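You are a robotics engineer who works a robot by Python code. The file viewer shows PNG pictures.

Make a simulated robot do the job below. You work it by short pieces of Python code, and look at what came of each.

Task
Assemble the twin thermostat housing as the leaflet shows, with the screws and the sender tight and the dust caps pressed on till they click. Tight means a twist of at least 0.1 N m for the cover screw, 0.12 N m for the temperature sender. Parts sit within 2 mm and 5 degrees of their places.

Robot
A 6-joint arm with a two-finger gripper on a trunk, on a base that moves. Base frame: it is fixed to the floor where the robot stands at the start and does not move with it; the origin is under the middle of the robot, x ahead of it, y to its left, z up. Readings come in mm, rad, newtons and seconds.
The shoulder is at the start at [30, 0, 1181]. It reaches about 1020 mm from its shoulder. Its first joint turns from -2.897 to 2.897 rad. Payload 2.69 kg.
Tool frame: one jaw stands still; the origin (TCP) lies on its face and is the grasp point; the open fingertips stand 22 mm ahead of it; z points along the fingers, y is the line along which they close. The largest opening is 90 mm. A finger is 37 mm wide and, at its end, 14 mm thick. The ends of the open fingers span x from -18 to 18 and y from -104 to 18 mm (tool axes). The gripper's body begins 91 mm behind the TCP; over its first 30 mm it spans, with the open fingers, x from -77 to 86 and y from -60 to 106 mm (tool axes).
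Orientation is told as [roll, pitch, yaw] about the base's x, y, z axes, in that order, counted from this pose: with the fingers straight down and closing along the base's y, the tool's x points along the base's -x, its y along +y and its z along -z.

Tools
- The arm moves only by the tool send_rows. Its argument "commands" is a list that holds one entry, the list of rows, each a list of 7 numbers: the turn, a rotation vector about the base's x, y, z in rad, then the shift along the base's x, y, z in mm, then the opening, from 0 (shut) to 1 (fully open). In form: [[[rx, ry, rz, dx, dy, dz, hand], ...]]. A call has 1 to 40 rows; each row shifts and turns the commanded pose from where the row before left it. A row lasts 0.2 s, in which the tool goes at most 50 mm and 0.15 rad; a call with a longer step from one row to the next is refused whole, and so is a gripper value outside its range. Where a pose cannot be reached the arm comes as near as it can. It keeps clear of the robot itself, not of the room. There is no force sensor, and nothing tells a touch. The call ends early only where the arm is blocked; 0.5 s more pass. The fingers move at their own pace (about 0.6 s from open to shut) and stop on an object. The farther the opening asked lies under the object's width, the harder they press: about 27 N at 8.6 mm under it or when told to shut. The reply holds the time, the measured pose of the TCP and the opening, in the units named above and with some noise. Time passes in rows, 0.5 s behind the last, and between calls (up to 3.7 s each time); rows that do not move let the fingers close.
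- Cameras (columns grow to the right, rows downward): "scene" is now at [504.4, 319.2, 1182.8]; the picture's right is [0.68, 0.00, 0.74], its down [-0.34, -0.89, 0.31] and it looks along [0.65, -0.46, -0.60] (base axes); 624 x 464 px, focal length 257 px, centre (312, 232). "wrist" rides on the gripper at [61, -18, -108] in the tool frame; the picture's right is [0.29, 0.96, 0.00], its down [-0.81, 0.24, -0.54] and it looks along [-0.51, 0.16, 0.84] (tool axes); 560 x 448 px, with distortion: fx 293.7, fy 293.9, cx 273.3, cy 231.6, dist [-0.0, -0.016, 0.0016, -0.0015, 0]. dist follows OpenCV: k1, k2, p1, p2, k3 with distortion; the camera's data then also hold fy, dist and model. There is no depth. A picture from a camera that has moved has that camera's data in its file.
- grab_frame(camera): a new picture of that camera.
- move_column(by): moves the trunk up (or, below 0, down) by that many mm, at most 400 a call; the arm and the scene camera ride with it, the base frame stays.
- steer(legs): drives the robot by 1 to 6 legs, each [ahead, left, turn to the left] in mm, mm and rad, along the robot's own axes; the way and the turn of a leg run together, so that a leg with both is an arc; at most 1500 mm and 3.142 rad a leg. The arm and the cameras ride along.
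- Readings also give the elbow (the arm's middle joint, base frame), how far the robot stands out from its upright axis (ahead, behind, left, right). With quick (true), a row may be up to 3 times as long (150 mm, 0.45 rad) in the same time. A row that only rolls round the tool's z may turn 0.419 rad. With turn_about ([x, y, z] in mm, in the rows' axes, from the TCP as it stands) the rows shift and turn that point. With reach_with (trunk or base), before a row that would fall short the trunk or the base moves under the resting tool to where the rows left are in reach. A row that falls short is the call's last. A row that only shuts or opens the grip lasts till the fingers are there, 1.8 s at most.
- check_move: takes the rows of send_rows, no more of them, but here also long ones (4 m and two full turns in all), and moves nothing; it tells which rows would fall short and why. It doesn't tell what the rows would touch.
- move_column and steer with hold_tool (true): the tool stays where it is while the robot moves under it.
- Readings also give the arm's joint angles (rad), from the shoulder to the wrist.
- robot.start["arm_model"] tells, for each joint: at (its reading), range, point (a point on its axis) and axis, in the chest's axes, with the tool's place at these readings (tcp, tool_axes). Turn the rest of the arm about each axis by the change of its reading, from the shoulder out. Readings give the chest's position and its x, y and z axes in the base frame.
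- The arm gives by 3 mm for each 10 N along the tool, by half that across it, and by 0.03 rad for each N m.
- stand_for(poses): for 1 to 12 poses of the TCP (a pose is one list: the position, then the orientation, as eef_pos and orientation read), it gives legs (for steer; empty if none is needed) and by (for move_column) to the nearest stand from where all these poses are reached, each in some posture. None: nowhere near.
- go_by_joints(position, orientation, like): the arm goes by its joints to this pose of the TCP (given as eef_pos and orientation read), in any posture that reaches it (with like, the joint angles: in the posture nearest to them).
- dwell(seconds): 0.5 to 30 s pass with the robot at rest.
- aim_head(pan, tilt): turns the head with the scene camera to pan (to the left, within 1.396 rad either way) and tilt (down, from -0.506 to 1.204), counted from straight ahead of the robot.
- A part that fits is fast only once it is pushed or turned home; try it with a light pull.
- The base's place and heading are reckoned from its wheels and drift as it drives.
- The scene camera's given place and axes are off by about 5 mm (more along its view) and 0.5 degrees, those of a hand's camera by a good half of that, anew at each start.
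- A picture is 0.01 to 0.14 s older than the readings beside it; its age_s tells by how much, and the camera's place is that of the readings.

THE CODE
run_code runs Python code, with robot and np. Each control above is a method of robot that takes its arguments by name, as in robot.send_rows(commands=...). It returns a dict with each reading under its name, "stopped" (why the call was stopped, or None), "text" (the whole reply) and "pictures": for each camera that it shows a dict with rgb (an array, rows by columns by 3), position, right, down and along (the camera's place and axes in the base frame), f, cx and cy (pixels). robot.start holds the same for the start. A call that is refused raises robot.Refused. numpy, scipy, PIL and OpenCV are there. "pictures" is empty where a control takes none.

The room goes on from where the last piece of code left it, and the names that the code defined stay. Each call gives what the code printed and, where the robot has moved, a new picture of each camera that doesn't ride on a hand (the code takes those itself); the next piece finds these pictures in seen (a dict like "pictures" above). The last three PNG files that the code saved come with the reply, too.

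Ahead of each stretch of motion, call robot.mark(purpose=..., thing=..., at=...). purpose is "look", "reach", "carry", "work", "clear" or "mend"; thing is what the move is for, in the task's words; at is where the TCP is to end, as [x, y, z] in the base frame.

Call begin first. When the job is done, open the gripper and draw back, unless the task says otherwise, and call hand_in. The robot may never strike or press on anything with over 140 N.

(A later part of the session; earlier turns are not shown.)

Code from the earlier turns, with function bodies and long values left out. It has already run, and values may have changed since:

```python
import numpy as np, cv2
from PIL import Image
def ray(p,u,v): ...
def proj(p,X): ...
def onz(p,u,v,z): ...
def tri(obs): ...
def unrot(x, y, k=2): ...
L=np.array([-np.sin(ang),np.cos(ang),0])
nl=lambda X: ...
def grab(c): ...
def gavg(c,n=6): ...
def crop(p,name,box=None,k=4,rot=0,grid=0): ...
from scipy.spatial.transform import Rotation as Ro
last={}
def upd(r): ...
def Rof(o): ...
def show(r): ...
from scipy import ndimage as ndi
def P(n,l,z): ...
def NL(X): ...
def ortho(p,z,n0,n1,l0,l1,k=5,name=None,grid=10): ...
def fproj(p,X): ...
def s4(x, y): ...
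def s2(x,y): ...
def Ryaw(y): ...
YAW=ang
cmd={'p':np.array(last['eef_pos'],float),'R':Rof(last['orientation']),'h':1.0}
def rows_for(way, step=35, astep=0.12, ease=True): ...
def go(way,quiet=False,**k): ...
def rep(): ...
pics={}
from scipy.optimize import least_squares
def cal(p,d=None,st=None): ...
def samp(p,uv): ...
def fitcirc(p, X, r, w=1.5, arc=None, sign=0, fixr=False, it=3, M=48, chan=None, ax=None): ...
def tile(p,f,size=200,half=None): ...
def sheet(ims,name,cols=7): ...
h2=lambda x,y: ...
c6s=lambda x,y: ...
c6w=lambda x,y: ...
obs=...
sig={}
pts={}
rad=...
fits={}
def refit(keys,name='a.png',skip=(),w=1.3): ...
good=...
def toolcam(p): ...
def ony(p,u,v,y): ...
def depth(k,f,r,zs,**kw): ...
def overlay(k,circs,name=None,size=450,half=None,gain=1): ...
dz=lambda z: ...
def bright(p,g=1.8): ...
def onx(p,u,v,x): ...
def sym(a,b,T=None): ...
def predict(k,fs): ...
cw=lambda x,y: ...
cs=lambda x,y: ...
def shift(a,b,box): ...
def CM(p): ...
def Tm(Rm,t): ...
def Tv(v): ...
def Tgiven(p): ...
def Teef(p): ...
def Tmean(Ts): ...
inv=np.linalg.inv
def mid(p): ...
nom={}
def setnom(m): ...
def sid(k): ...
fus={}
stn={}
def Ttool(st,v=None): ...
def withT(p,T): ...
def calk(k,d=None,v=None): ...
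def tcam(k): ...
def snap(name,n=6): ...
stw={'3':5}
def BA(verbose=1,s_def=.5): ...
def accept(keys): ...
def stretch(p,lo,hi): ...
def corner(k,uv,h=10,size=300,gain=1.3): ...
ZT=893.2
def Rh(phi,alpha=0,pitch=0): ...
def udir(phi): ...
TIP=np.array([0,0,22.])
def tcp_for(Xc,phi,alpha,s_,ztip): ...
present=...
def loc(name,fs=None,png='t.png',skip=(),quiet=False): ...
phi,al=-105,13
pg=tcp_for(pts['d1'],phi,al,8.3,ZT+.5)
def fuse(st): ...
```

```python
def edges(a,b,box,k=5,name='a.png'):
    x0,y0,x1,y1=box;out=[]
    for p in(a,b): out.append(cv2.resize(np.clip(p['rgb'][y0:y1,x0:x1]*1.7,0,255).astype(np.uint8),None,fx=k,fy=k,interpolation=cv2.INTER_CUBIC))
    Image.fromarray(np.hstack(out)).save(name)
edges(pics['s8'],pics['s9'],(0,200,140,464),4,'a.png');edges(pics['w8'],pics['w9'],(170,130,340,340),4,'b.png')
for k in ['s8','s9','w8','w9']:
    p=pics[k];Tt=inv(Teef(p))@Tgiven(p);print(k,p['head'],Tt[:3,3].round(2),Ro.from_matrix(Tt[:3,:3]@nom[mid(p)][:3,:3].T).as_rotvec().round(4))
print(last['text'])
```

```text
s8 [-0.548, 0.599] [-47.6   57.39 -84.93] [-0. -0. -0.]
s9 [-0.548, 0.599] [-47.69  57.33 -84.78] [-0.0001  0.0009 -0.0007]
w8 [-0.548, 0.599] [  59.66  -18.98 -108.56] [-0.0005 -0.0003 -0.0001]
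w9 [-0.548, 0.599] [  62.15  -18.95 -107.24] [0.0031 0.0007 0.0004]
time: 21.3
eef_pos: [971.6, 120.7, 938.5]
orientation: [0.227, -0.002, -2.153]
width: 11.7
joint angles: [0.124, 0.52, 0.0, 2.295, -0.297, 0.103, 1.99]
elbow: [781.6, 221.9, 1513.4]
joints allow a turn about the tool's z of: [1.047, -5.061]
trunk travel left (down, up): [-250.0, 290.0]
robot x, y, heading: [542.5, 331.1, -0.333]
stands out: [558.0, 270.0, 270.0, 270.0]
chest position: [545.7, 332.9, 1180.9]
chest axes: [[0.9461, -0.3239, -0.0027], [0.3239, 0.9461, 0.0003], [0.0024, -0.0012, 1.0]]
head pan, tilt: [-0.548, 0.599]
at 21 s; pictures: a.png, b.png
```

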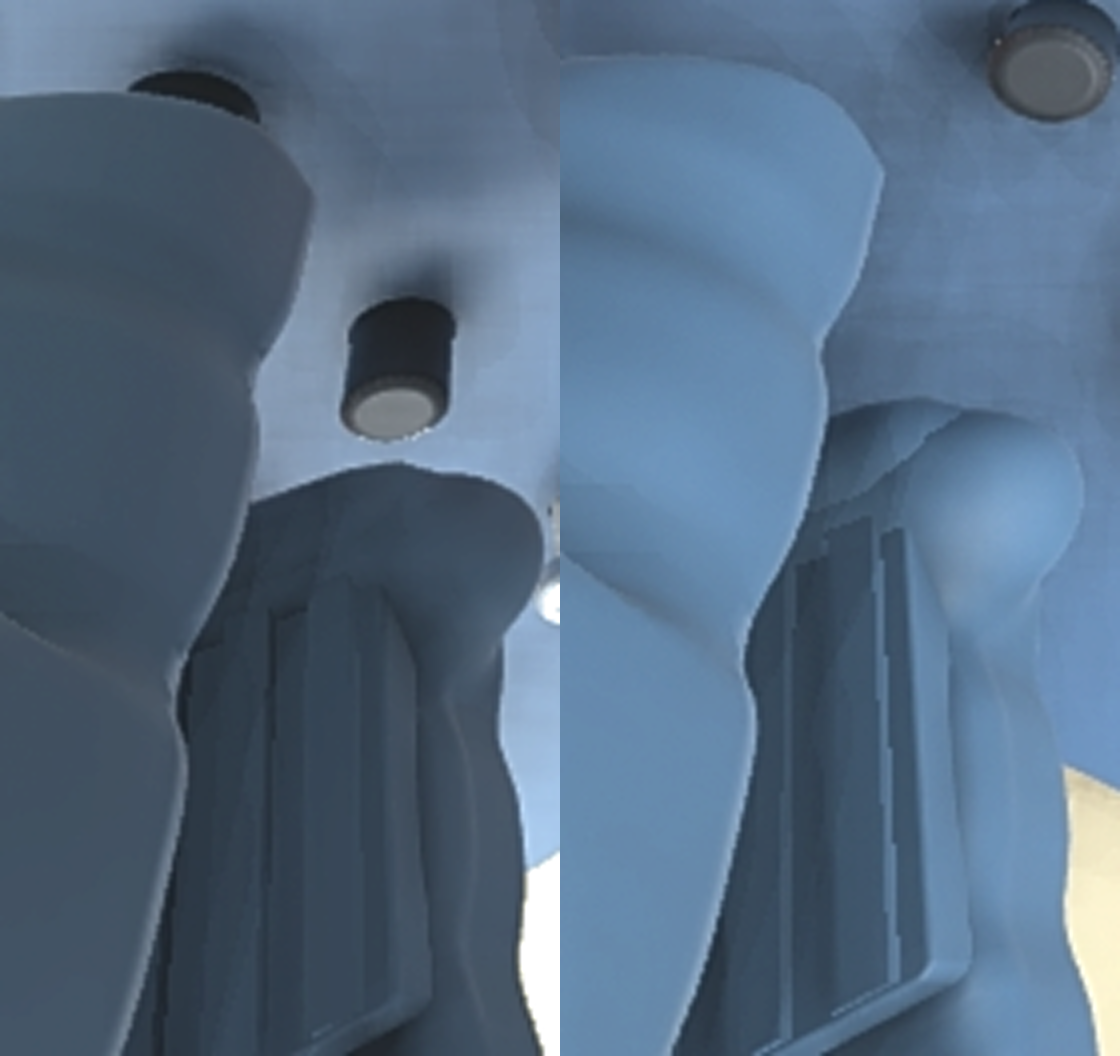

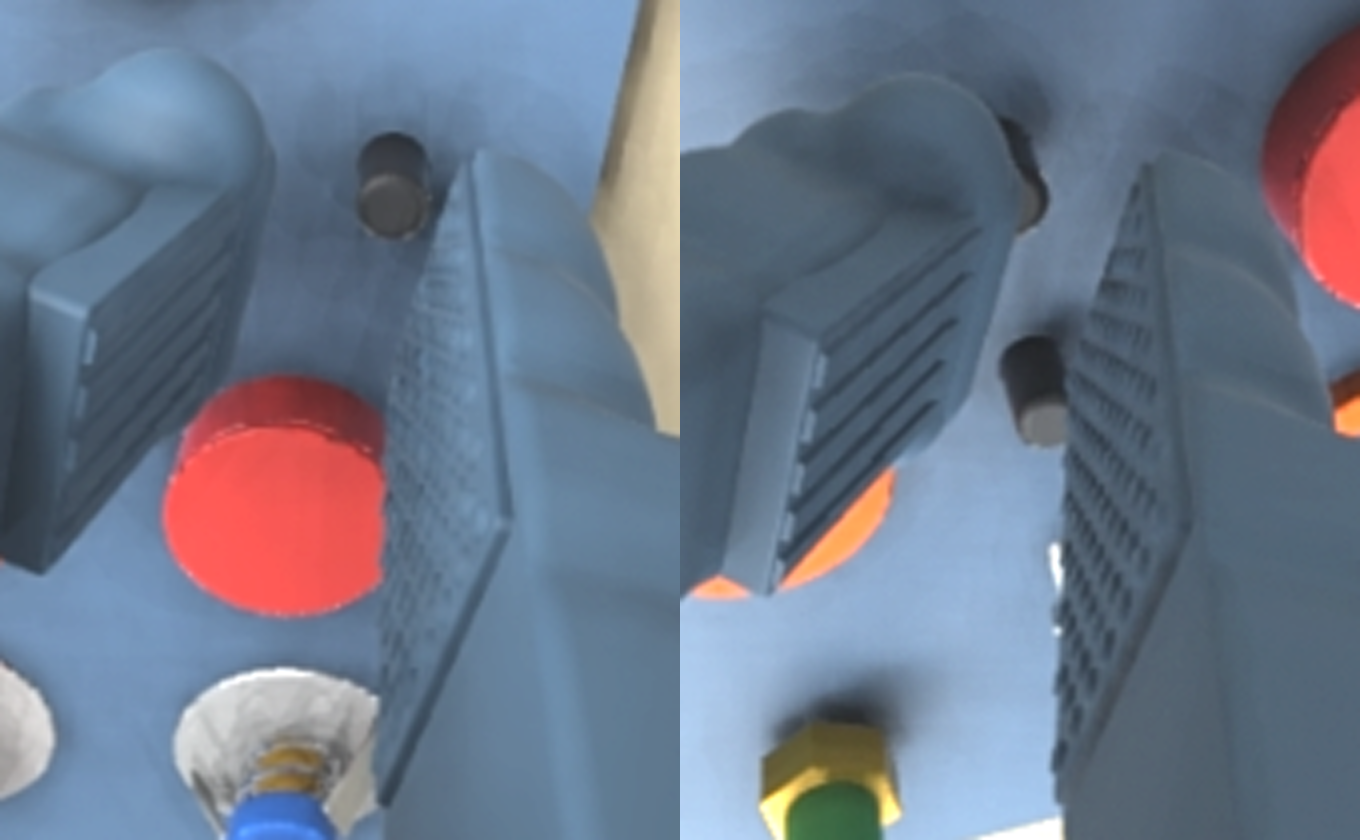

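```python
o9w=obs.pop('w9');o9s=obs.pop('s9');BA(0)
# extra tray landmarks from the earlier, consistent pictures
def pnp(k,o,sg=None,prior=(.01,3),X=None):
    X=X or pts;ff=list(o);st=sid(k)
    def res(v):
        q=calk(k,None,v)
        return np.r_[((fproj(q,np.array([X[f] for f in ff]))-np.array([o[f] for f in ff]))/np.array([(sg or {}).get(f,.3) for f in ff])[:,None]).ravel(),v/np.r_[[prior[0]]*3,[prior[1]]*3]]
    so=least_squares(res,np.zeros(6),x_scale=np.r_[[.001]*3,[.3]*3]);sd=np.sqrt(np.diag(inv(so.jac.T@so.jac)))
    return so.x,sd,so.fun[:-6].round(1)
R9=Ttool('9',np.zeros(6))[:3,:3]
q=calk('w9',None,np.zeros(6))
ims=[]
for f,r_,sgn in [('red',18.9,0),('tB',4.5,0),('tR',4.5,0)]:
    F=fitcirc(q,onz(q,*o9w[f],pts[f][2]),r_,w=.9,sign=sgn,fixr=True);o9w[f]=tuple(F['uv']);ims.append(tile(q,F,260))
F=fitcirc(q,onz(q,*h2(418,719),928),7.6,w=.9,sign=0);ims.append(tile(q,F,260));print(NL(F['X']))
q=calk('w9',None,np.zeros(6))
F=fitcirc(q,onz(q,*h2(716,492),pts['ring2'][2]),23.7,w=2.5,sign=0,arc=(-60,100),fixr=True);ims.append(tile(q,F,260));print(NL(F['X']))
sheet(ims,'a.png',5)
for k,o in [('w9',o9w),('s9',o9s)]:
    v,sd,e=pnp(k,o,prior=(.004,3));print(k,'tool-frame rot',(R9.T@v[:3]).round(4),'shift',(R9.T@v[3:]).round(2),'nl',NL(v[3:]).round(2),sd.round(3),e)
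for f in o9w: print(f,(np.array(o9w[f])-fproj(q,pts[f])[0]).round(1))
q=calk('s9',None,np.zeros(6))
for f in o9s: print(f,(np.array(o9s[f])-fproj(q,pts[f])[0]).round(1))
```

```text
[846.71326669 307.54565475 928.        ]
[947.99637609 365.74122467 899.92914721]
w9 tool-frame rot [ 0.0003  0.0023 -0.0013] shift [-1.35  0.45 -0.29] nl [ 0.01 -1.4   0.38] [0.002 0.003 0.001 0.26  0.281 0.447] [-0.2 -0.3 -0.   0.3  0.2  0.3  0.1 -0.5]
s9 tool-frame rot [0.0001 0.0004 0.0019] shift [ 0.31 -1.51 -0.39] nl [-1.42  0.7   0.04] [0.004 0.004 0.002 0.166 0.161 0.337] [ 0.7 -0.4  1.7  0.7 -0.9  0.1 -1.3 -0.5]
red [ 0.2 -2.3]
tB [ 0.4 -2.6]
tR [ 0.2 -1.7]
cvdR [ 0.  -0.6]
ring1 [-0.3 -2.9]
s1 [-0.9 -4.4]
s2 [ 0.2 -4.2]
d2 [-0.3 -3.9]
at 21 s; pictures: a.png
```

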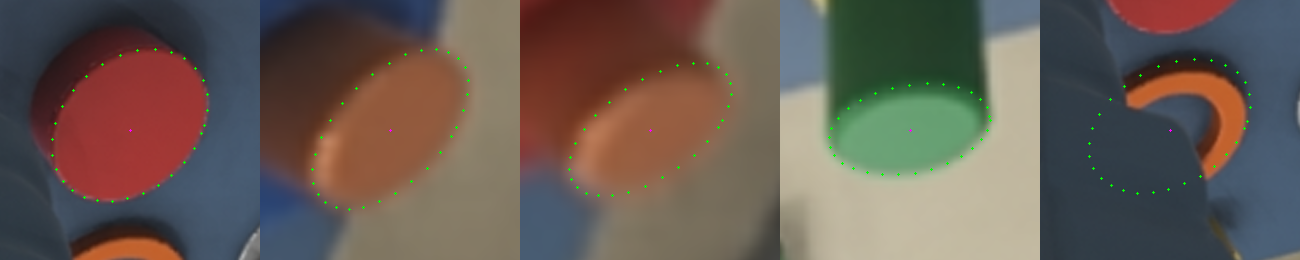

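```python
def fuse(st):
    ps=[p for k,p in pics.items() if sid(k)==st]
    if st in('3','5','6','7','8'): return
    fus[st]=Teef(ps[0])
rad.update(tB=(4.5,0),tR=(4.5,0),sndtop=(7.6,0))
def locw(name,fs=None,png='t.png',skip=(),init=None,quiet=False,prior=(.0015,1.5)):
    k='w'+name;fs=present if fs is None else fs
    stn[name]=np.zeros(6) if init is None else np.array(init,float)
    for it in range(3):
        ims=[];o={};sg={};q=calk(k);H,Wd=q['rgb'].shape[:2]
        for f in sorted(fs):
            if f in skip: continue
            X=pts[f];u=fproj(q,X)[0];v=X-q['position']
            if not(6<u[0]<Wd-6 and 6<u[1]<H-6 and v@q['along']>20) or -v[2]/np.linalg.norm(v)<.42: continue
            try: F=fitcirc(q,X,rad[f][0],w=[2,1.1,.8][it],sign=rad[f][1],fixr=(it==0))
            except Exception: continue
            ok=F['rms']<[.3,.2,.18][it] and abs(F['r']-rad[f][0])<.4 and F['n']>34 and np.linalg.norm(F['X']-X)<[2.5,1.2,.8][it]
            if ok:
                o[f]=tuple(F['uv']);fits[k,f]=F;sg[f]=.18 if f in good else (.3 if f[:4]=='ring' else .6)
                im=tile(q,F,140);cv2.putText(im,f"{f} {F['r']:.1f}",(2,12),0,.4,(255,255,0),1);ims.append(im)
        if not o: print('no landmarks');break
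        ff=list(o)
        def res(v):
            return np.r_[((fproj(calk(k,None,v),np.array([pts[f] for f in ff]))-np.array([o[f] for f in ff]))/np.array([sg[f] for f in ff])[:,None]).ravel(),v/np.r_[[prior[0]]*3,[prior[1]]*3]]
        so=least_squares(res,stn[name],loss='soft_l1',f_scale=1.5,x_scale=np.r_[[.001]*3,[.3]*3]);stn[name]=so.x
    wobs[k]=o
    if png and ims: sheet(ims,png,9)
    T=Ttool(name)
    if not quiet and o: print('loc',name,ff,'cost %.1f'%so.cost,'corr',so.x[:3].round(4),NL(so.x[3:]).round(2),'sd',np.sqrt(np.diag(inv(so.jac.T@so.jac)))[3:].round(2),'\n  tcp',NL(T[:3,3]).round(2),'vs cmd',(NL(T[:3,3])-NL(cmd['p'])).round(2),Ro.from_matrix(T[:3,:3]@cmd['R'].T).as_rotvec().round(4))
    return T
wobs={}
fuse('9');T=locw('9')
err=T[:3,3]-cmd['p']
go([(pg+dz(4)-udir(phi)*1.2-err,None,None)],step=9)
snap('10');T=locw('10',init=stn['9'])
print('dowel in tool',(inv(T)@[*pts['d1'],1])[:3].round(2),'tip z',(T@[0,0,22,1])[2].round(2))
sheet([overlay('w10',[(pts['d1'],3.6),(pts['d1']-dz(15),5)],size=800,half=70,gain=1.8)],'a.png',1)
```

```text
loc 9 ['red', 'tB', 'tR'] cost 0.4 corr [-0. -0.  0.] [-0.01 -1.13  0.37] sd [0.43 0.48 0.54] 
  tcp [884.38 418.9  938.87] vs cmd [ 0.78 -2.7   1.73] [-0.0018  0.001  -0.0006]
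t 22.7 nl [882.6 423.9 918.6] err [ 0.1 -0.5  1.2] rot err [0.001  0.0016 0.0014] w 11.7 q [0.117, 0.569, 0.0, 2.295, -0.546, 0.059, 2.246] chest z 1180.9 None
loc 10 ['red', 'tB'] cost 0.8 corr [ 0.     -0.0001 -0.0002] [ 0.63 -1.86  0.48] sd [0.47 0.5  0.52] 
  tcp [883.23 422.   919.08] vs cmd [ 0.7  -2.38  1.68] [0.001  0.0015 0.0012]
dowel in tool [-0.27 -6.77  9.66] tip z 897.64
at 23 s; pictures: scene, t.png, a.png
```

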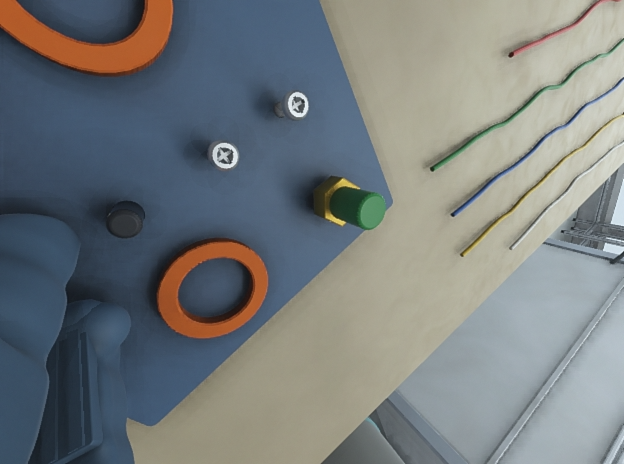

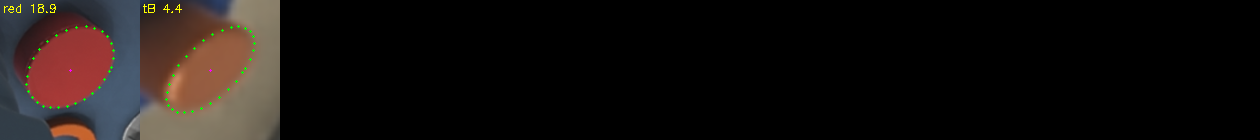

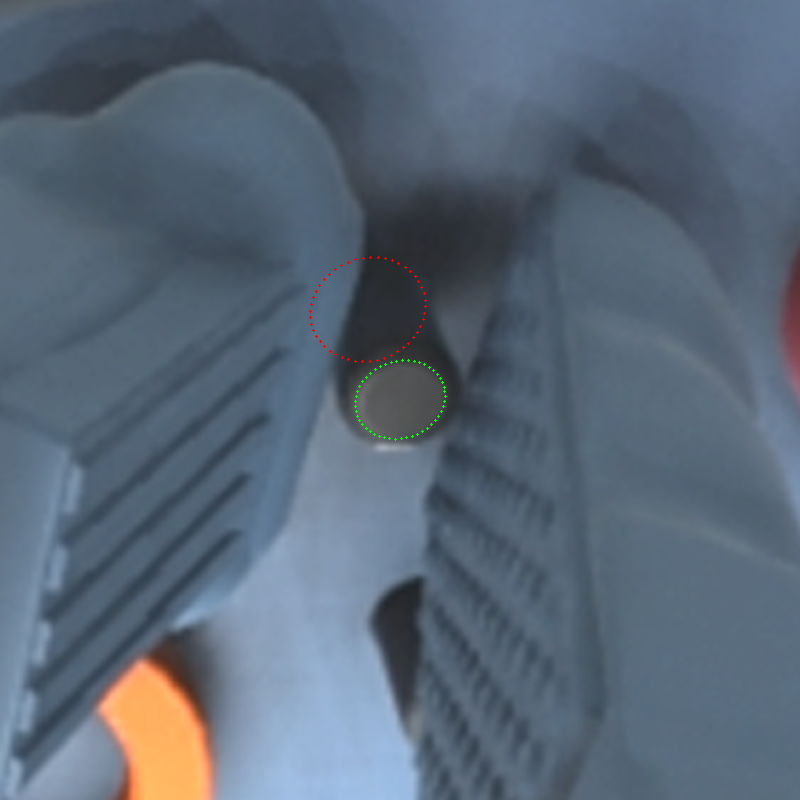

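```python
go([(cmd['p']-dz(4.1)+udir(phi)*1.2,None,None)],step=3)
snap('11');T=locw('11',init=stn['10'])
print('dowel in tool',(inv(T)@[*pts['d1'],1])[:3].round(2),'tip z',(T@[0,0,22,1])[2].round(2))
i1=overlay('w11',[(pts['d1'],3.6),(pts['d1']-dz(15),5)],size=650,half=55,gain=1.8)
def grip(w,n=3):
    r=upd(robot.send_rows(commands=[[[0,0,0,0,0,0,w/90]]*n]));cmd['h']=w/90;rep();return r
grip(3.5,1)
snap('12');T=locw('12',init=stn['11'])
sheet([i1,overlay('w12',[(pts['d1'],3.6),(pts['d1']-dz(15),5)],size=650,half=55,gain=1.8)],'a.png',2)
```

```text
t 24.1 nl [881.7 421.6 913.9] err [ 0.3 -3.1  0.6] rot err [-0.0006  0.0027  0.0014] w 11.7 q [0.12, 0.579, 0.0, 2.297, -0.656, 0.049, 2.353] chest z 1180.9 None
loc 11 ['red', 'tB'] cost 0.3 corr [-0.     -0.0001 -0.0001] [ 0.21 -0.71  0.83] sd [0.45 0.48 0.49] 
  tcp [881.89 420.84 914.73] vs cmd [ 0.51 -3.84  1.43] [-0.0006  0.0026  0.0013]
dowel in tool [ 1.21 -4.82  5.63] tip z 893.29
t 24.6 nl [881.5 421.8 914.2] err [ 0.1 -2.9  0.9] rot err [-0.0006  0.0027  0.0014] w 8.3 q [0.12, 0.579, 0.0, 2.299, -0.649, 0.049, 2.346] chest z 1180.9 None
loc 12 ['red', 'tB'] cost 0.3 corr [-0.     -0.0001 -0.0001] [ 0.12 -0.79  0.71] sd [0.46 0.48 0.49] 
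  tcp [881.61 421.01 914.91] vs cmd [ 0.23 -3.68  1.61] [-0.0006  0.0026  0.0013]
at 25 s; pictures: scene, t.png, a.png
```

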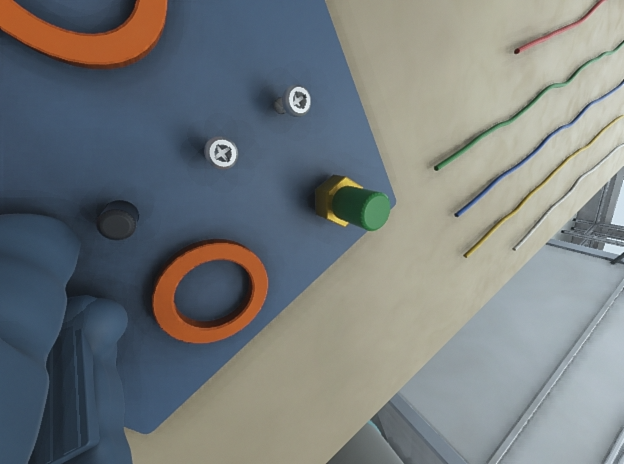

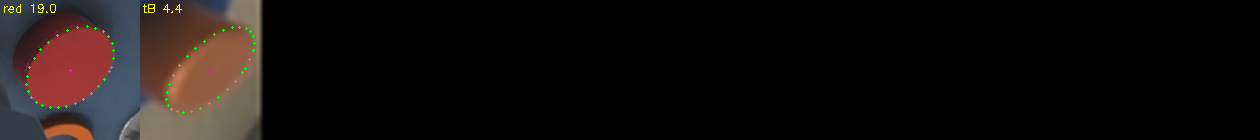

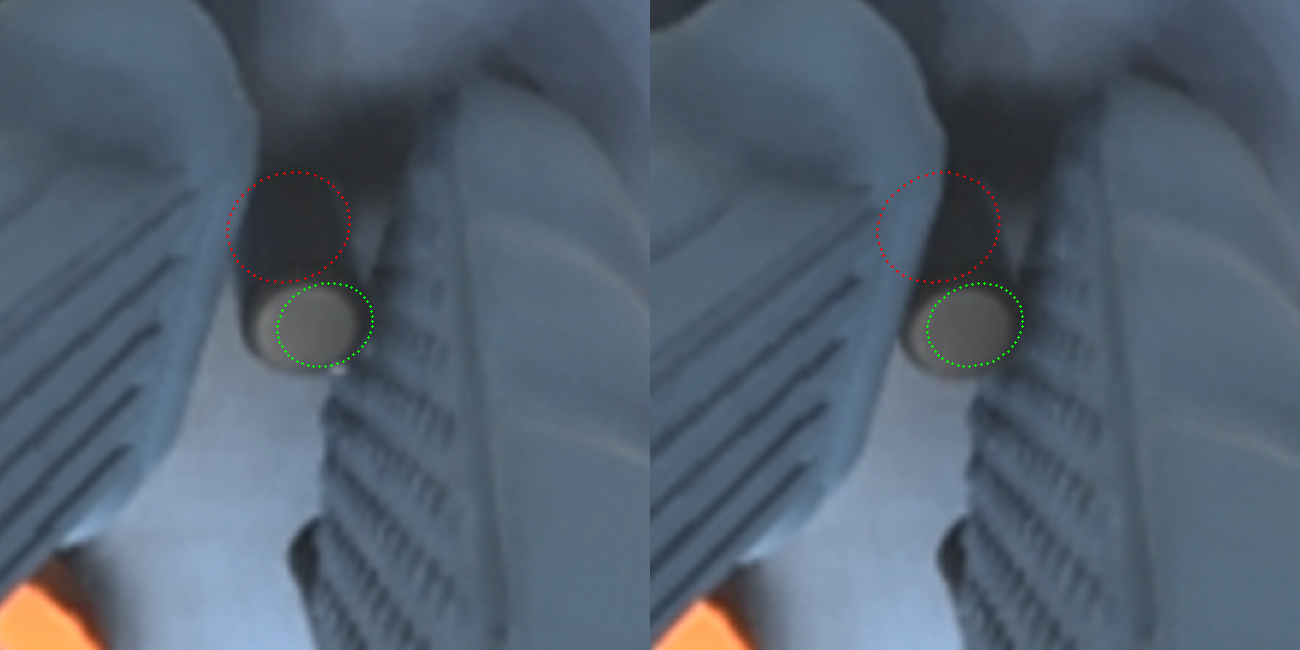

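```python
robot.mark(purpose='carry',thing='dowel pin',at=list(pts['dowR']+dz(22)))
go([(cmd['p']+dz(8),None,None,4),(cmd['p']+dz(50),None,None,21)],ease=False)
snap('13',12);T=locw('13',init=stn['12'])
crop(bright(pics['w13'],1.8),'a.png',(215,140,315,240),k=9,grid=10)
crop(bright(pics['w12'],1.8),'b.png',(215,140,315,240),k=9,grid=10)
```

```text
t 26.5 nl [881.5 422.7 962.6] err [ 0.1 -2.  -0.7] rot err [0.0021 0.0033 0.0034] w 8.3 q [0.117, 0.454, 0.0, 2.3, -0.182, 0.166, 1.878] chest z 1180.9 None
loc 13 ['cvdR', 'red', 'ring2', 'tB', 'tR'] cost 1.6 corr [-0.0005 -0.0008  0.0003] [ 0.98 -0.84  0.87] sd [0.29 0.4  0.49] 
  tcp [882.5  421.82 963.47] vs cmd [ 1.12 -2.86  0.17] [0.0016 0.0025 0.0037]
at 27 s; pictures: scene, t.png, a.png, b.png
```

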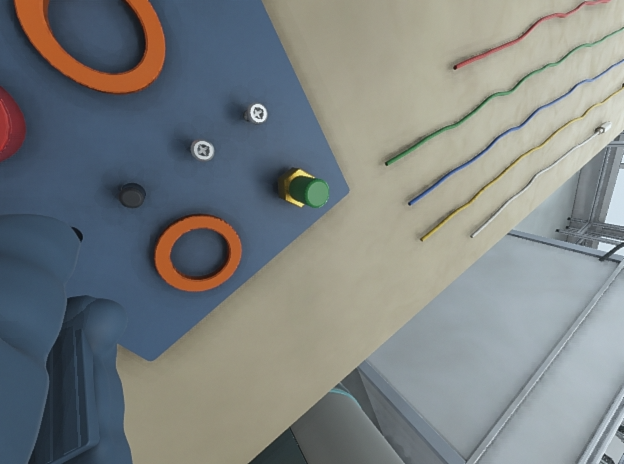

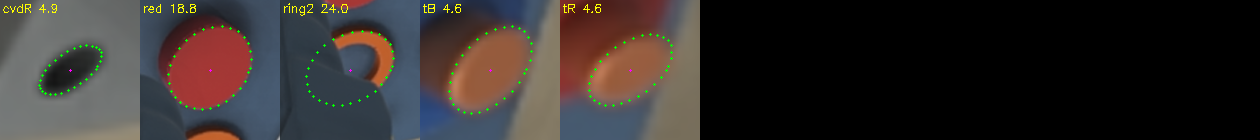

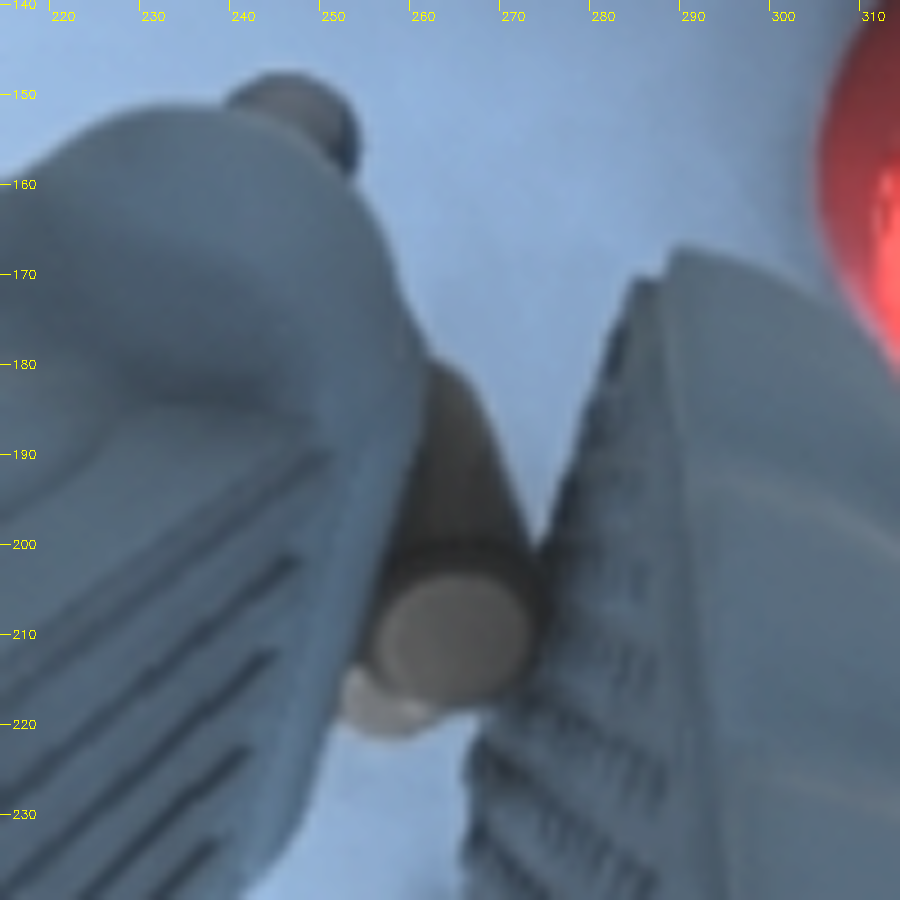

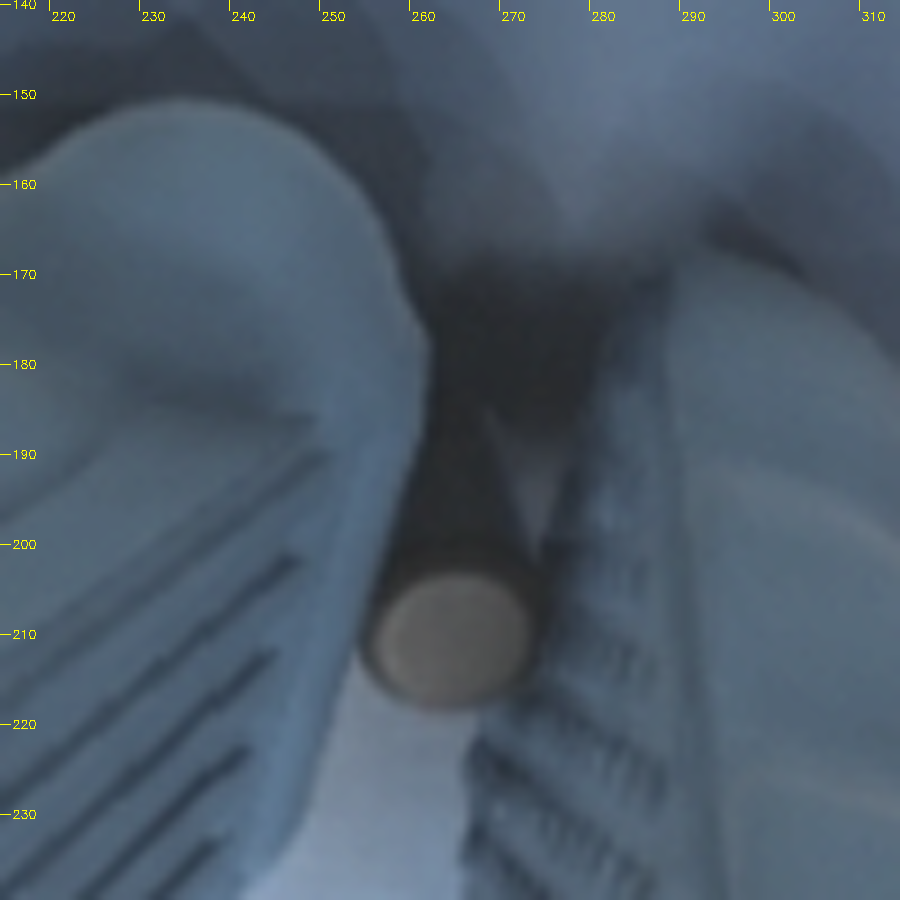

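```python
def ax_of(d):
    d=np.array(d,float)/np.linalg.norm(d);e1=np.array([1.,0,0]);e1=e1-d*(e1@d);e1/=np.linalg.norm(e1);return e1,np.cross(d,e1)
def edgepts(p,a,b,n=8,w=2.5,sign=0):
    # subpixel edge points along the image segment a-b
    a=np.array(a,float);b=np.array(b,float);t=(b-a)/np.linalg.norm(b-a);nn=np.array([-t[1],t[0]]);out=[]
    ts=np.linspace(-w,w,41)
    for s_ in np.linspace(0,1,n):
        c=a+(b-a)*s_;col=np.mean([samp(p,c+t*o+ts[:,None]*nn) for o in(-.5,0,.5)],0)
        g=ndi.gaussian_filter1d(col,2,axis=0,order=1,mode='nearest');m=np.linalg.norm(g,axis=1) if sign==0 else sign*g.mean(1)
        j=int(np.clip(m.argmax(),1,39));off=np.clip(.5*(m[j-1]-m[j+1])/(m[j-1]-2*m[j]+m[j+1]-1e-9),-1,1)
        out.append(c+nn*(ts[j]+off*(ts[1]-ts[0])))
    return np.array(out)
def linedist(p,uv,X,d):
    o,r_=ray(p,*uv);n_=np.cross(r_,d);return abs((X-o)@n_)/np.linalg.norm(n_)
def cylpts(X,d,r,hs,M=40):
    e1,e2=ax_of(d);th=np.linspace(0,2*np.pi,M,endpoint=False)
    return np.vstack([X+np.array(d)*h+rr*(np.cos(th)[:,None]*e1+np.sin(th)[:,None]*e2) for h,rr in zip(hs,np.broadcast_to(r,len(hs)))])
def draw(p,Xs,box,k=8,name='a.png',gain=1.8):
    x0,y0,x1,y1=box;im=cv2.resize(np.clip(p['rgb'][y0:y1,x0:x1]*float(gain),0,255).astype(np.uint8),None,fx=k,fy=k,interpolation=cv2.INTER_CUBIC)
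    cols=[(0,255,0),(255,0,0),(0,128,255),(255,255,0),(255,0,255),(0,255,255)]
    for i,X in enumerate(Xs):
        for u in (fproj(p,X) if X.shape[1]==3 else X): cv2.circle(im,(int(round((u[0]-x0+.5)*k-.5)),int(round((u[1]-y0+.5)*k-.5))),1,cols[i%6],-1)
    if name: Image.fromarray(im).save(name)
    return im
T12=Ttool('12');tc=tcam('w13')
top0=(inv(T12)@[*pts['d1'],1])[:3];d0=T12[:3,:3].T@[0,0,-1.];print(top0,d0)
F=fitcirc(tc,top0+[0,-.7,0],3.6,w=.8,sign=-1,ax=ax_of(d0));top=F['X'];print(top,F['r'],F['rms'])
E=edgepts(tc,(267.8,186),(273,199),8,w=2)
print([round(linedist(tc,e,top,d0),2) for e in E])
print('hole centre in tool',(inv(T12)@[*(pts['d1']-dz(15)),1])[:3],'axis there',top+15*d0)
draw(tc,[cylpts(top,d0,[3.6,4.75,4.75,3.6],[0,1.1,18.9,20]),cylpts(top,d0,4.75,[21]),E],(235,165,295,230),14)
```

```text
[ 1.12083032 -4.55808456  5.87969222] [ 0.00194444 -0.22319083  0.97477283]
[ 0.28923204 -5.38469111  5.85236233] 3.7214366236086813 0.05447092026711253
[np.float64(5.85), np.float64(5.85), np.float64(5.76), np.float64(5.65), np.float64(5.61), np.float64(5.56), np.float64(5.49), np.float64(5.42)]
hole centre in tool [ 1.14999685 -7.90594703 20.50128469] axis there [ 0.31839857 -8.73255359 20.4739548 ]
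at 27 s; pictures: a.png
```

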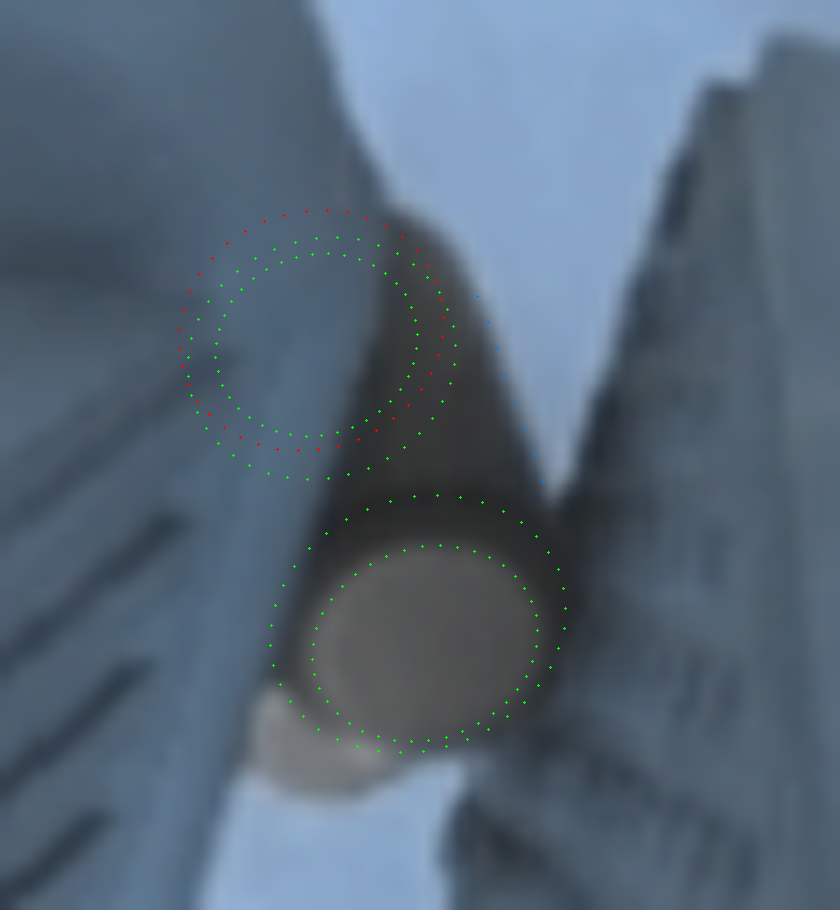

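```python
q=calk('s8');c=fproj(q,[pts['d2']-dz(3),pts['d2']-dz(10)])
El=edgepts(q,c[0]+[-13,0],c[1]+[-12.5,0],6,w=3);Er=edgepts(q,c[0]+[13,0],c[1]+[12.5,0],6,w=3)
print('radius',np.mean([linedist(q,e,pts['d2'],[0,0,1]) for e in El])/2+np.mean([linedist(q,e,pts['d2'],[0,0,1]) for e in Er])/2)
F=fitcirc(tc,top+[.26,-.07,-.5],3.7,w=.8,sign=-1,ax=ax_of([.02,-.16,.987]));top=F['X']
def f(x):
    d=np.array([x[0],x[1],1]);d/=np.linalg.norm(d)
    return np.r_[[(linedist(tc,e,top,d)-4.8)/.15 for e in E],(x[0]-.02)/.02]
so=least_squares(f,[.02,-.16]);dd=np.array([*so.x,1]);dd/=np.linalg.norm(dd);print(top,dd,so.fun.round(1))
held={'X':top+22*dd,'d':dd}
def pose_for(held,X,phi,down=np.array([0,0,-1.])):
    # tool pose that puts the held point at X with the held axis along 'down'
    Rb=Ryaw(YAW+np.radians(phi));a=Rb@held['d'];v=np.cross(a,down);sn=np.linalg.norm(v)
    Rm=(Ro.from_rotvec(v/sn*np.arctan2(sn,a@down)).as_matrix() if sn>1e-9 else np.eye(3))@Rb
    return np.array(X,float)-Rm@held['X'],Rm
pp,Rp=pose_for(held,pts['dowR']+dz(6),-105)
err=np.array(P(.8,-2.,1))
go([(cmd['p']+(pp-cmd['p'])*.15+dz(10),None,None),(pp-err+dz(8),Rp,None),(pp-err,None,None)],step=30)
snap('14');T=locw('14',init=stn['13'])
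def hrep(T,X):
    b=(T@[*held['X'],1])[:3];print('held point - target',NL(b-X).round(2),'axis',NL(T[:3,:3]@held['d']).round(3));return b-X
e=hrep(T,pts['dowR']);crop(pics['w14'],'a.png',k=2)
```

```text
radius 4.913123801505327
[ 0.58473265 -5.43927448  5.35414212] [ 0.0200477  -0.16472686  0.98613546] [-1.  -0.3 -0.1 -0.1  0.3  0.7  1.   1.2  0. ]
t 29.0 nl [804.2 569.1 964.7] err [ 1.3 -3.6  0.8] rot err [-0.0027  0.0012  0.0031] w 8.3 q [-0.3, 0.377, 0.0, 2.449, -0.525, 0.213, 2.628] chest z 1180.6 None
loc 14 ['bFR', 'boreR', 'red', 'scrR', 'stub', 'tB'] cost 1.3 corr [ 0.0012 -0.0004 -0.0003] [ 0.22 -1.    0.06] sd [0.07 0.06 0.12] 
  tcp [804.39 568.06 964.76] vs cmd [ 1.5  -4.59  0.87] [-0.0016  0.0008  0.0028]
held point - target [ 0.69 -2.65  5.87] axis [-0.    -0.002 -1.   ]
at 29 s; pictures: scene, t.png, a.png
```

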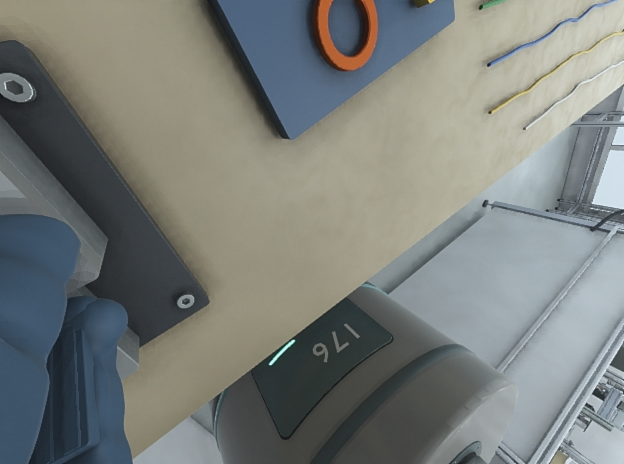

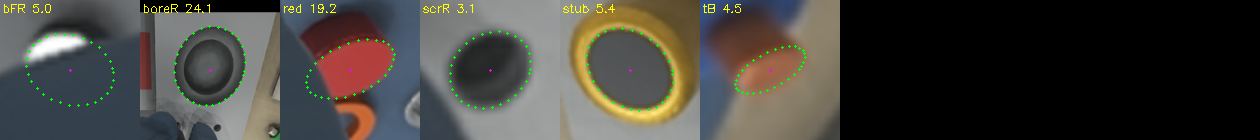

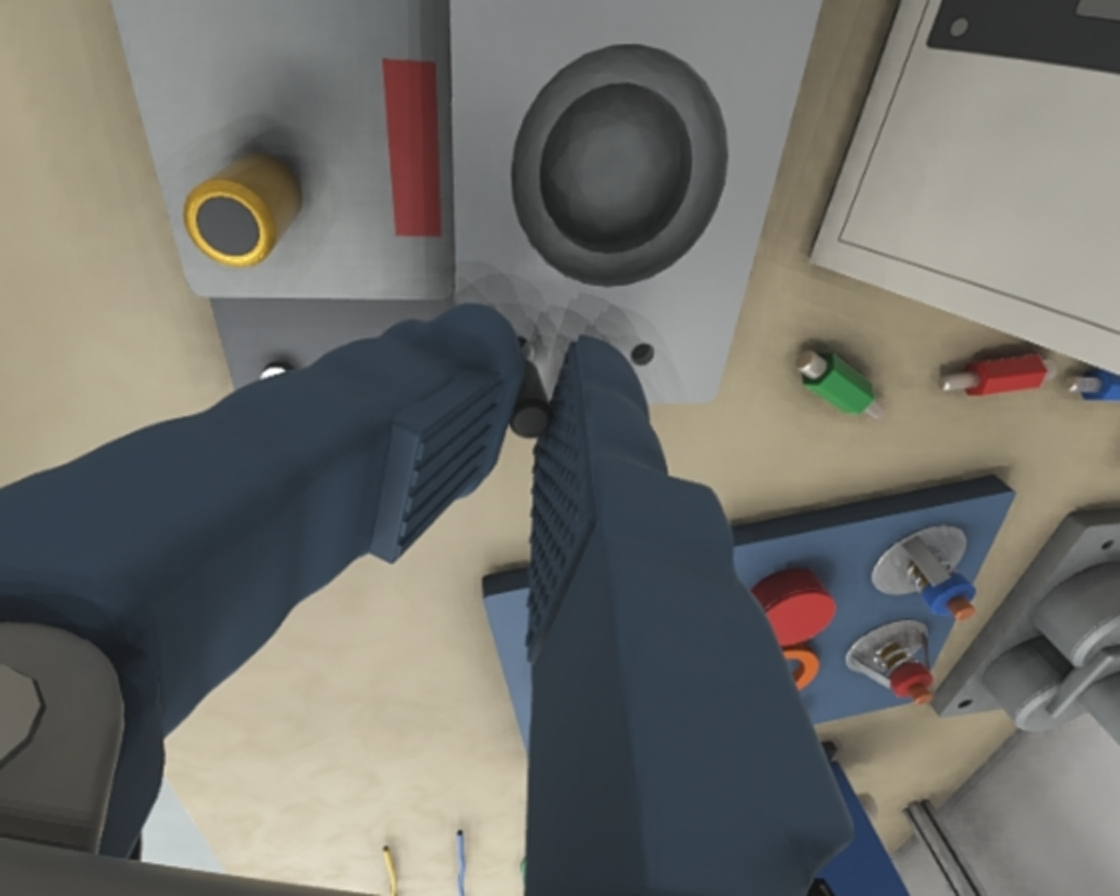

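```python
def f(x):
    d=np.array([x[0],x[1],1]);d/=np.linalg.norm(d)
    return np.r_[[(linedist(tc,e,top,d)-4.93)/.15 for e in E],(x[0]-.02)/.02]
so=least_squares(f,[.02,-.16]);dd=np.array([*so.x,1]);dd/=np.linalg.norm(dd);print(top,dd,so.fun.round(1))
held={'X':top+22*dd,'d':dd};e=hrep(T,pts['dowR'])
go([(cmd['p']-e+dz(1.5),None,None)],step=3)
fsH={'boreR','boreL','scrR','scrL','stub','snd','dowL','bBR','bBL','bFL'}
snap('15');T=locw('15',fsH,init=stn['14']);e=hrep(T,pts['dowR'])
```

```text
[ 0.58473265 -5.43927448  5.35414212] [ 0.01982626 -0.17472986  0.98441678] [-0.7 -0.1 -0.  -0.2  0.2  0.5  0.6  0.8  0. ]
held point - target [ 0.47 -2.6   5.87] axis [-0.01   0.001 -1.   ]
t 29.8 nl [803.3 571.3 960.1] err [ 0.9 -3.9  0.6] rot err [-0.0036  0.0018  0.0031] w 8.3 q [-0.307, 0.391, 0.0, 2.449, -0.564, 0.202, 2.676] chest z 1180.6 None
loc 15 ['boreR', 'scrR', 'stub'] cost 0.6 corr [ 0.0001 -0.0001 -0.0007] [ 0.62 -0.83  0.15] sd [0.07 0.06 0.13] 
  tcp [803.94 570.48 960.25] vs cmd [ 1.53 -4.76  0.74] [-0.0035  0.0017  0.0024]
held point - target [ 0.02 -0.23  1.36] axis [-0.01  -0.001 -1.   ]
at 30 s; pictures: scene, t.png
```

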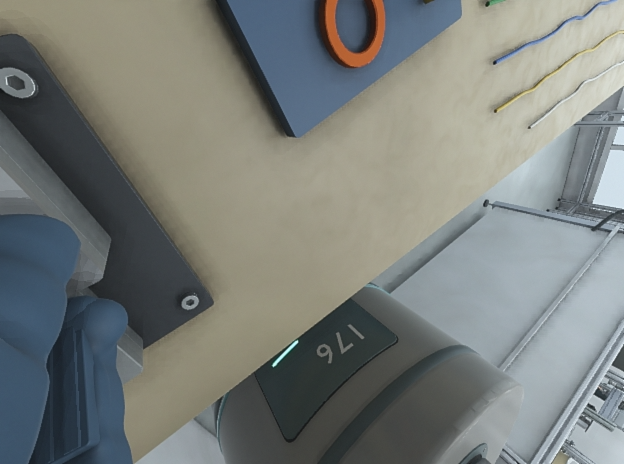

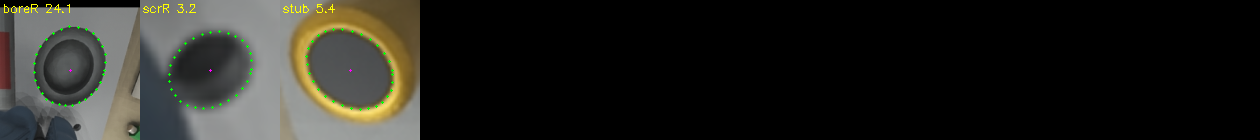

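```python
go([(cmd['p']+0.2*L-dz(6.8),None,None)],step=2,ease=False)
snap('16');T=locw('16',fsH,init=stn['15']);e=hrep(T,pts['dowR'])
print('tip z above top',(T@[0,0,22,1])[2]-pts['dowR'][2])
ims=[draw(tcam(k),[cylpts(top,dd,[3.7],[0])],(235,160,300,230),9,None) for k in('w15','w16')];sheet(ims,'a.png',2)
```

```text
t 30.9 nl [802.7 571.9 952.6] err [ 0.3 -3.6 -0.1] rot err [-0.0027  0.0012  0.0031] w 8.3 q [-0.309, 0.407, 0.0, 2.45, -0.614, 0.187, 2.728] chest z 1180.6 None
loc 16 ['boreR', 'scrR', 'stub'] cost 1.2 corr [ 0.0001 -0.0001 -0.0008] [ 0.93 -0.93  1.55] sd [0.06 0.06 0.12] 
  tcp [803.66 570.93 954.15] vs cmd [ 1.24 -4.52  1.44] [-0.0026  0.0011  0.0023]
held point - target [-0.26  0.24 -4.74] axis [-0.01 -0.   -1.  ]
tip z above top 1.760150685315125
at 31 s; pictures: scene, t.png, a.png
```

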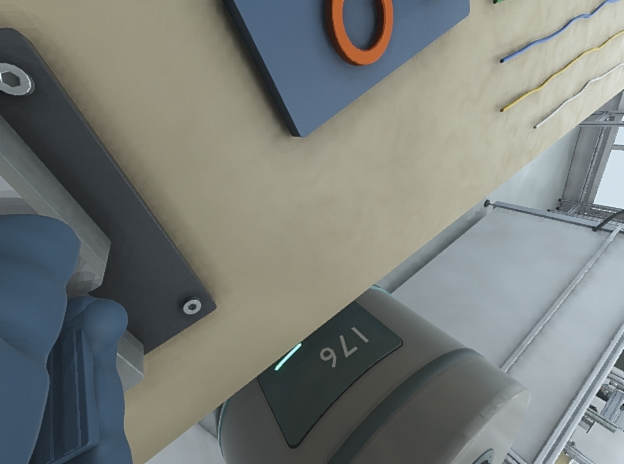

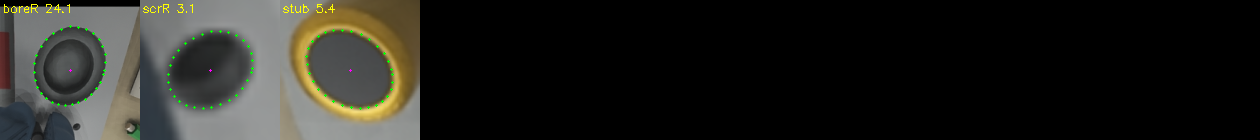

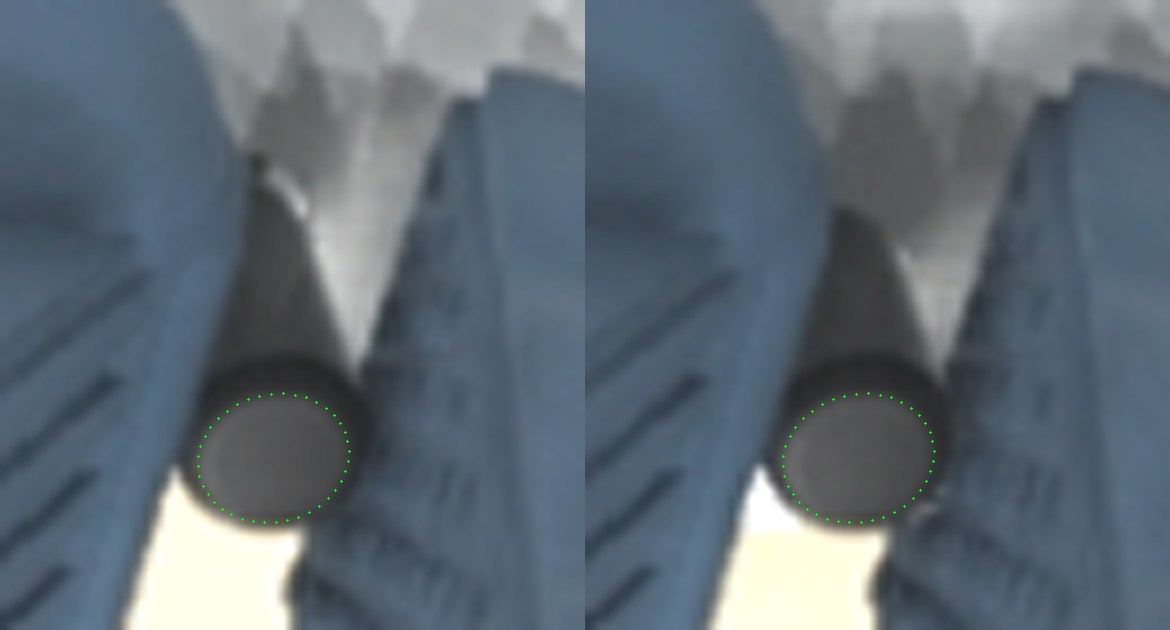

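```python
robot.mark(purpose='work',thing='dowel pin',at=list(pts['dowR']+dz(32)))
grip(13,1)
u=udir(-105)
go([(cmd['p']-u*1.0+dz(3),None,None,4),(cmd['p']-u*1.0+dz(20),None,None,9)],ease=False)
snap('17');T=locw('17',fsH,init=stn['15'])
sheet([overlay('w17',[(pts['dowR']+dz(h),r_) for h,r_ in[(10,3.7),(17,3.7),(0,5)]],size=700,half=40,gain=1.8)],'a.png',1)
```

```text
t 31.4 nl [802.5 571.9 952.7] err [ 0.1 -3.6 -0. ] rot err [-0.0025  0.0034  0.003 ] w 12.2 q [-0.309, 0.407, 0.0, 2.449, -0.609, 0.188, 2.723] chest z 1180.6 None
t 32.7 nl [804.  571.6 973.4] err [ 0.6 -3.6  0.7] rot err [-0.0025  0.0034  0.003 ] w 12.2 q [-0.309, 0.351, 0.0, 2.443, -0.464, 0.243, 2.574] chest z 1180.6 None
loc 17 ['boreR', 'scrR', 'stub'] cost 0.5 corr [-0.0001 -0.0001 -0.0008] [ 0.36 -0.2   1.05] sd [0.09 0.08 0.16] 
  tcp [804.31 571.42 974.45] vs cmd [ 0.93 -3.76  1.74] [-0.0025  0.0033  0.0023]
at 33 s; pictures: scene, t.png, a.png
```

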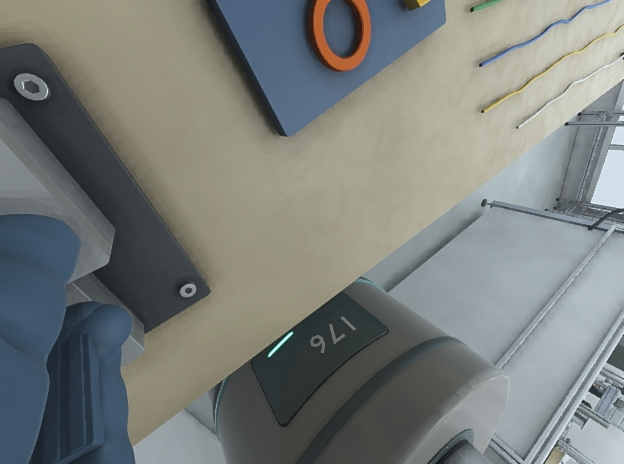

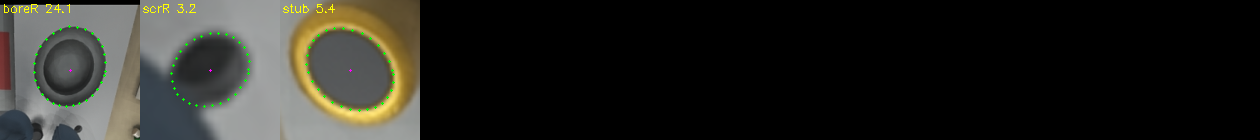

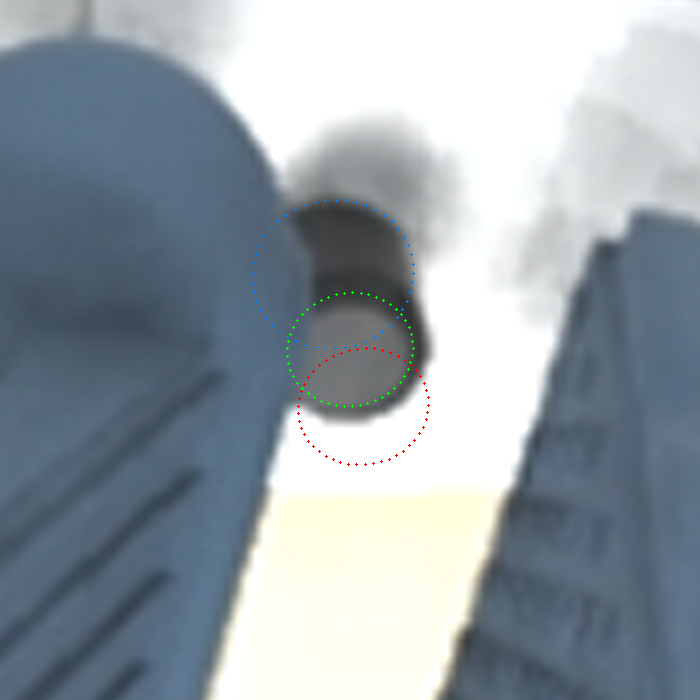

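```python
def toph(k,f,r_,h0,sign=-1):
    q=calk(k);F=fitcirc(q,pts[f]+dz(h0),r_,w=1.,sign=sign);o,d=ray(q,*F['uv'])
    t=((pts[f]-o)[:2]@d[:2])/(d[:2]@d[:2]);X=o+t*d;return round(X[2]-pts[f][2],2),NL(X-pts[f])[:2].round(2),round(F['r'],2)
print(toph('w17','dowR',3.7,11.2))
PT=np.array([0,1.5,22,1])
tipw=(T@PT)[:3];tgt=pts['dowR']+dz(11.2)
dxy=tgt-tipw;h=dxy[2];dxy[2]=0
go([(cmd['p']+dxy+dz(h+3),None,None,7),(cmd['p']+dxy+dz(h-5),None,None,3)],ease=False)
snap('18');T=locw('18',fsH,init=stn['17']+[0,0,0,0,0,2.5],prior=(.003,3));print('tip',NL((T@PT)[:3]-pts['dowR']).round(2))
crop(pics['w18'],'a.png',(200,100,380,260),k=5)
```

```text
(np.float64(11.0), array([0.17, 0.04]), np.float64(3.2))
t 34.0 nl [795.2 576.3 961.4] err [ 1.5 -1.5  4.8] rot err [-0.0038 -0.0005  0.0031] w 12.2 q [-0.326, 0.379, 0.0, 2.466, -0.588, 0.199, 2.717] chest z 1181.0 None
loc 18 ['boreR', 'scrR', 'stub'] cost 0.4 corr [ 0.0004 -0.0002 -0.0005] [-0.1  -1.62  1.06] sd [0.11 0.08 0.17] 
  tcp [795.14 574.7  962.46] vs cmd [ 1.36 -3.13  5.86] [-0.0034 -0.0007  0.0026]
tip [ 0.51  0.65 10.33]
at 34 s; pictures: scene, t.png, a.png
```

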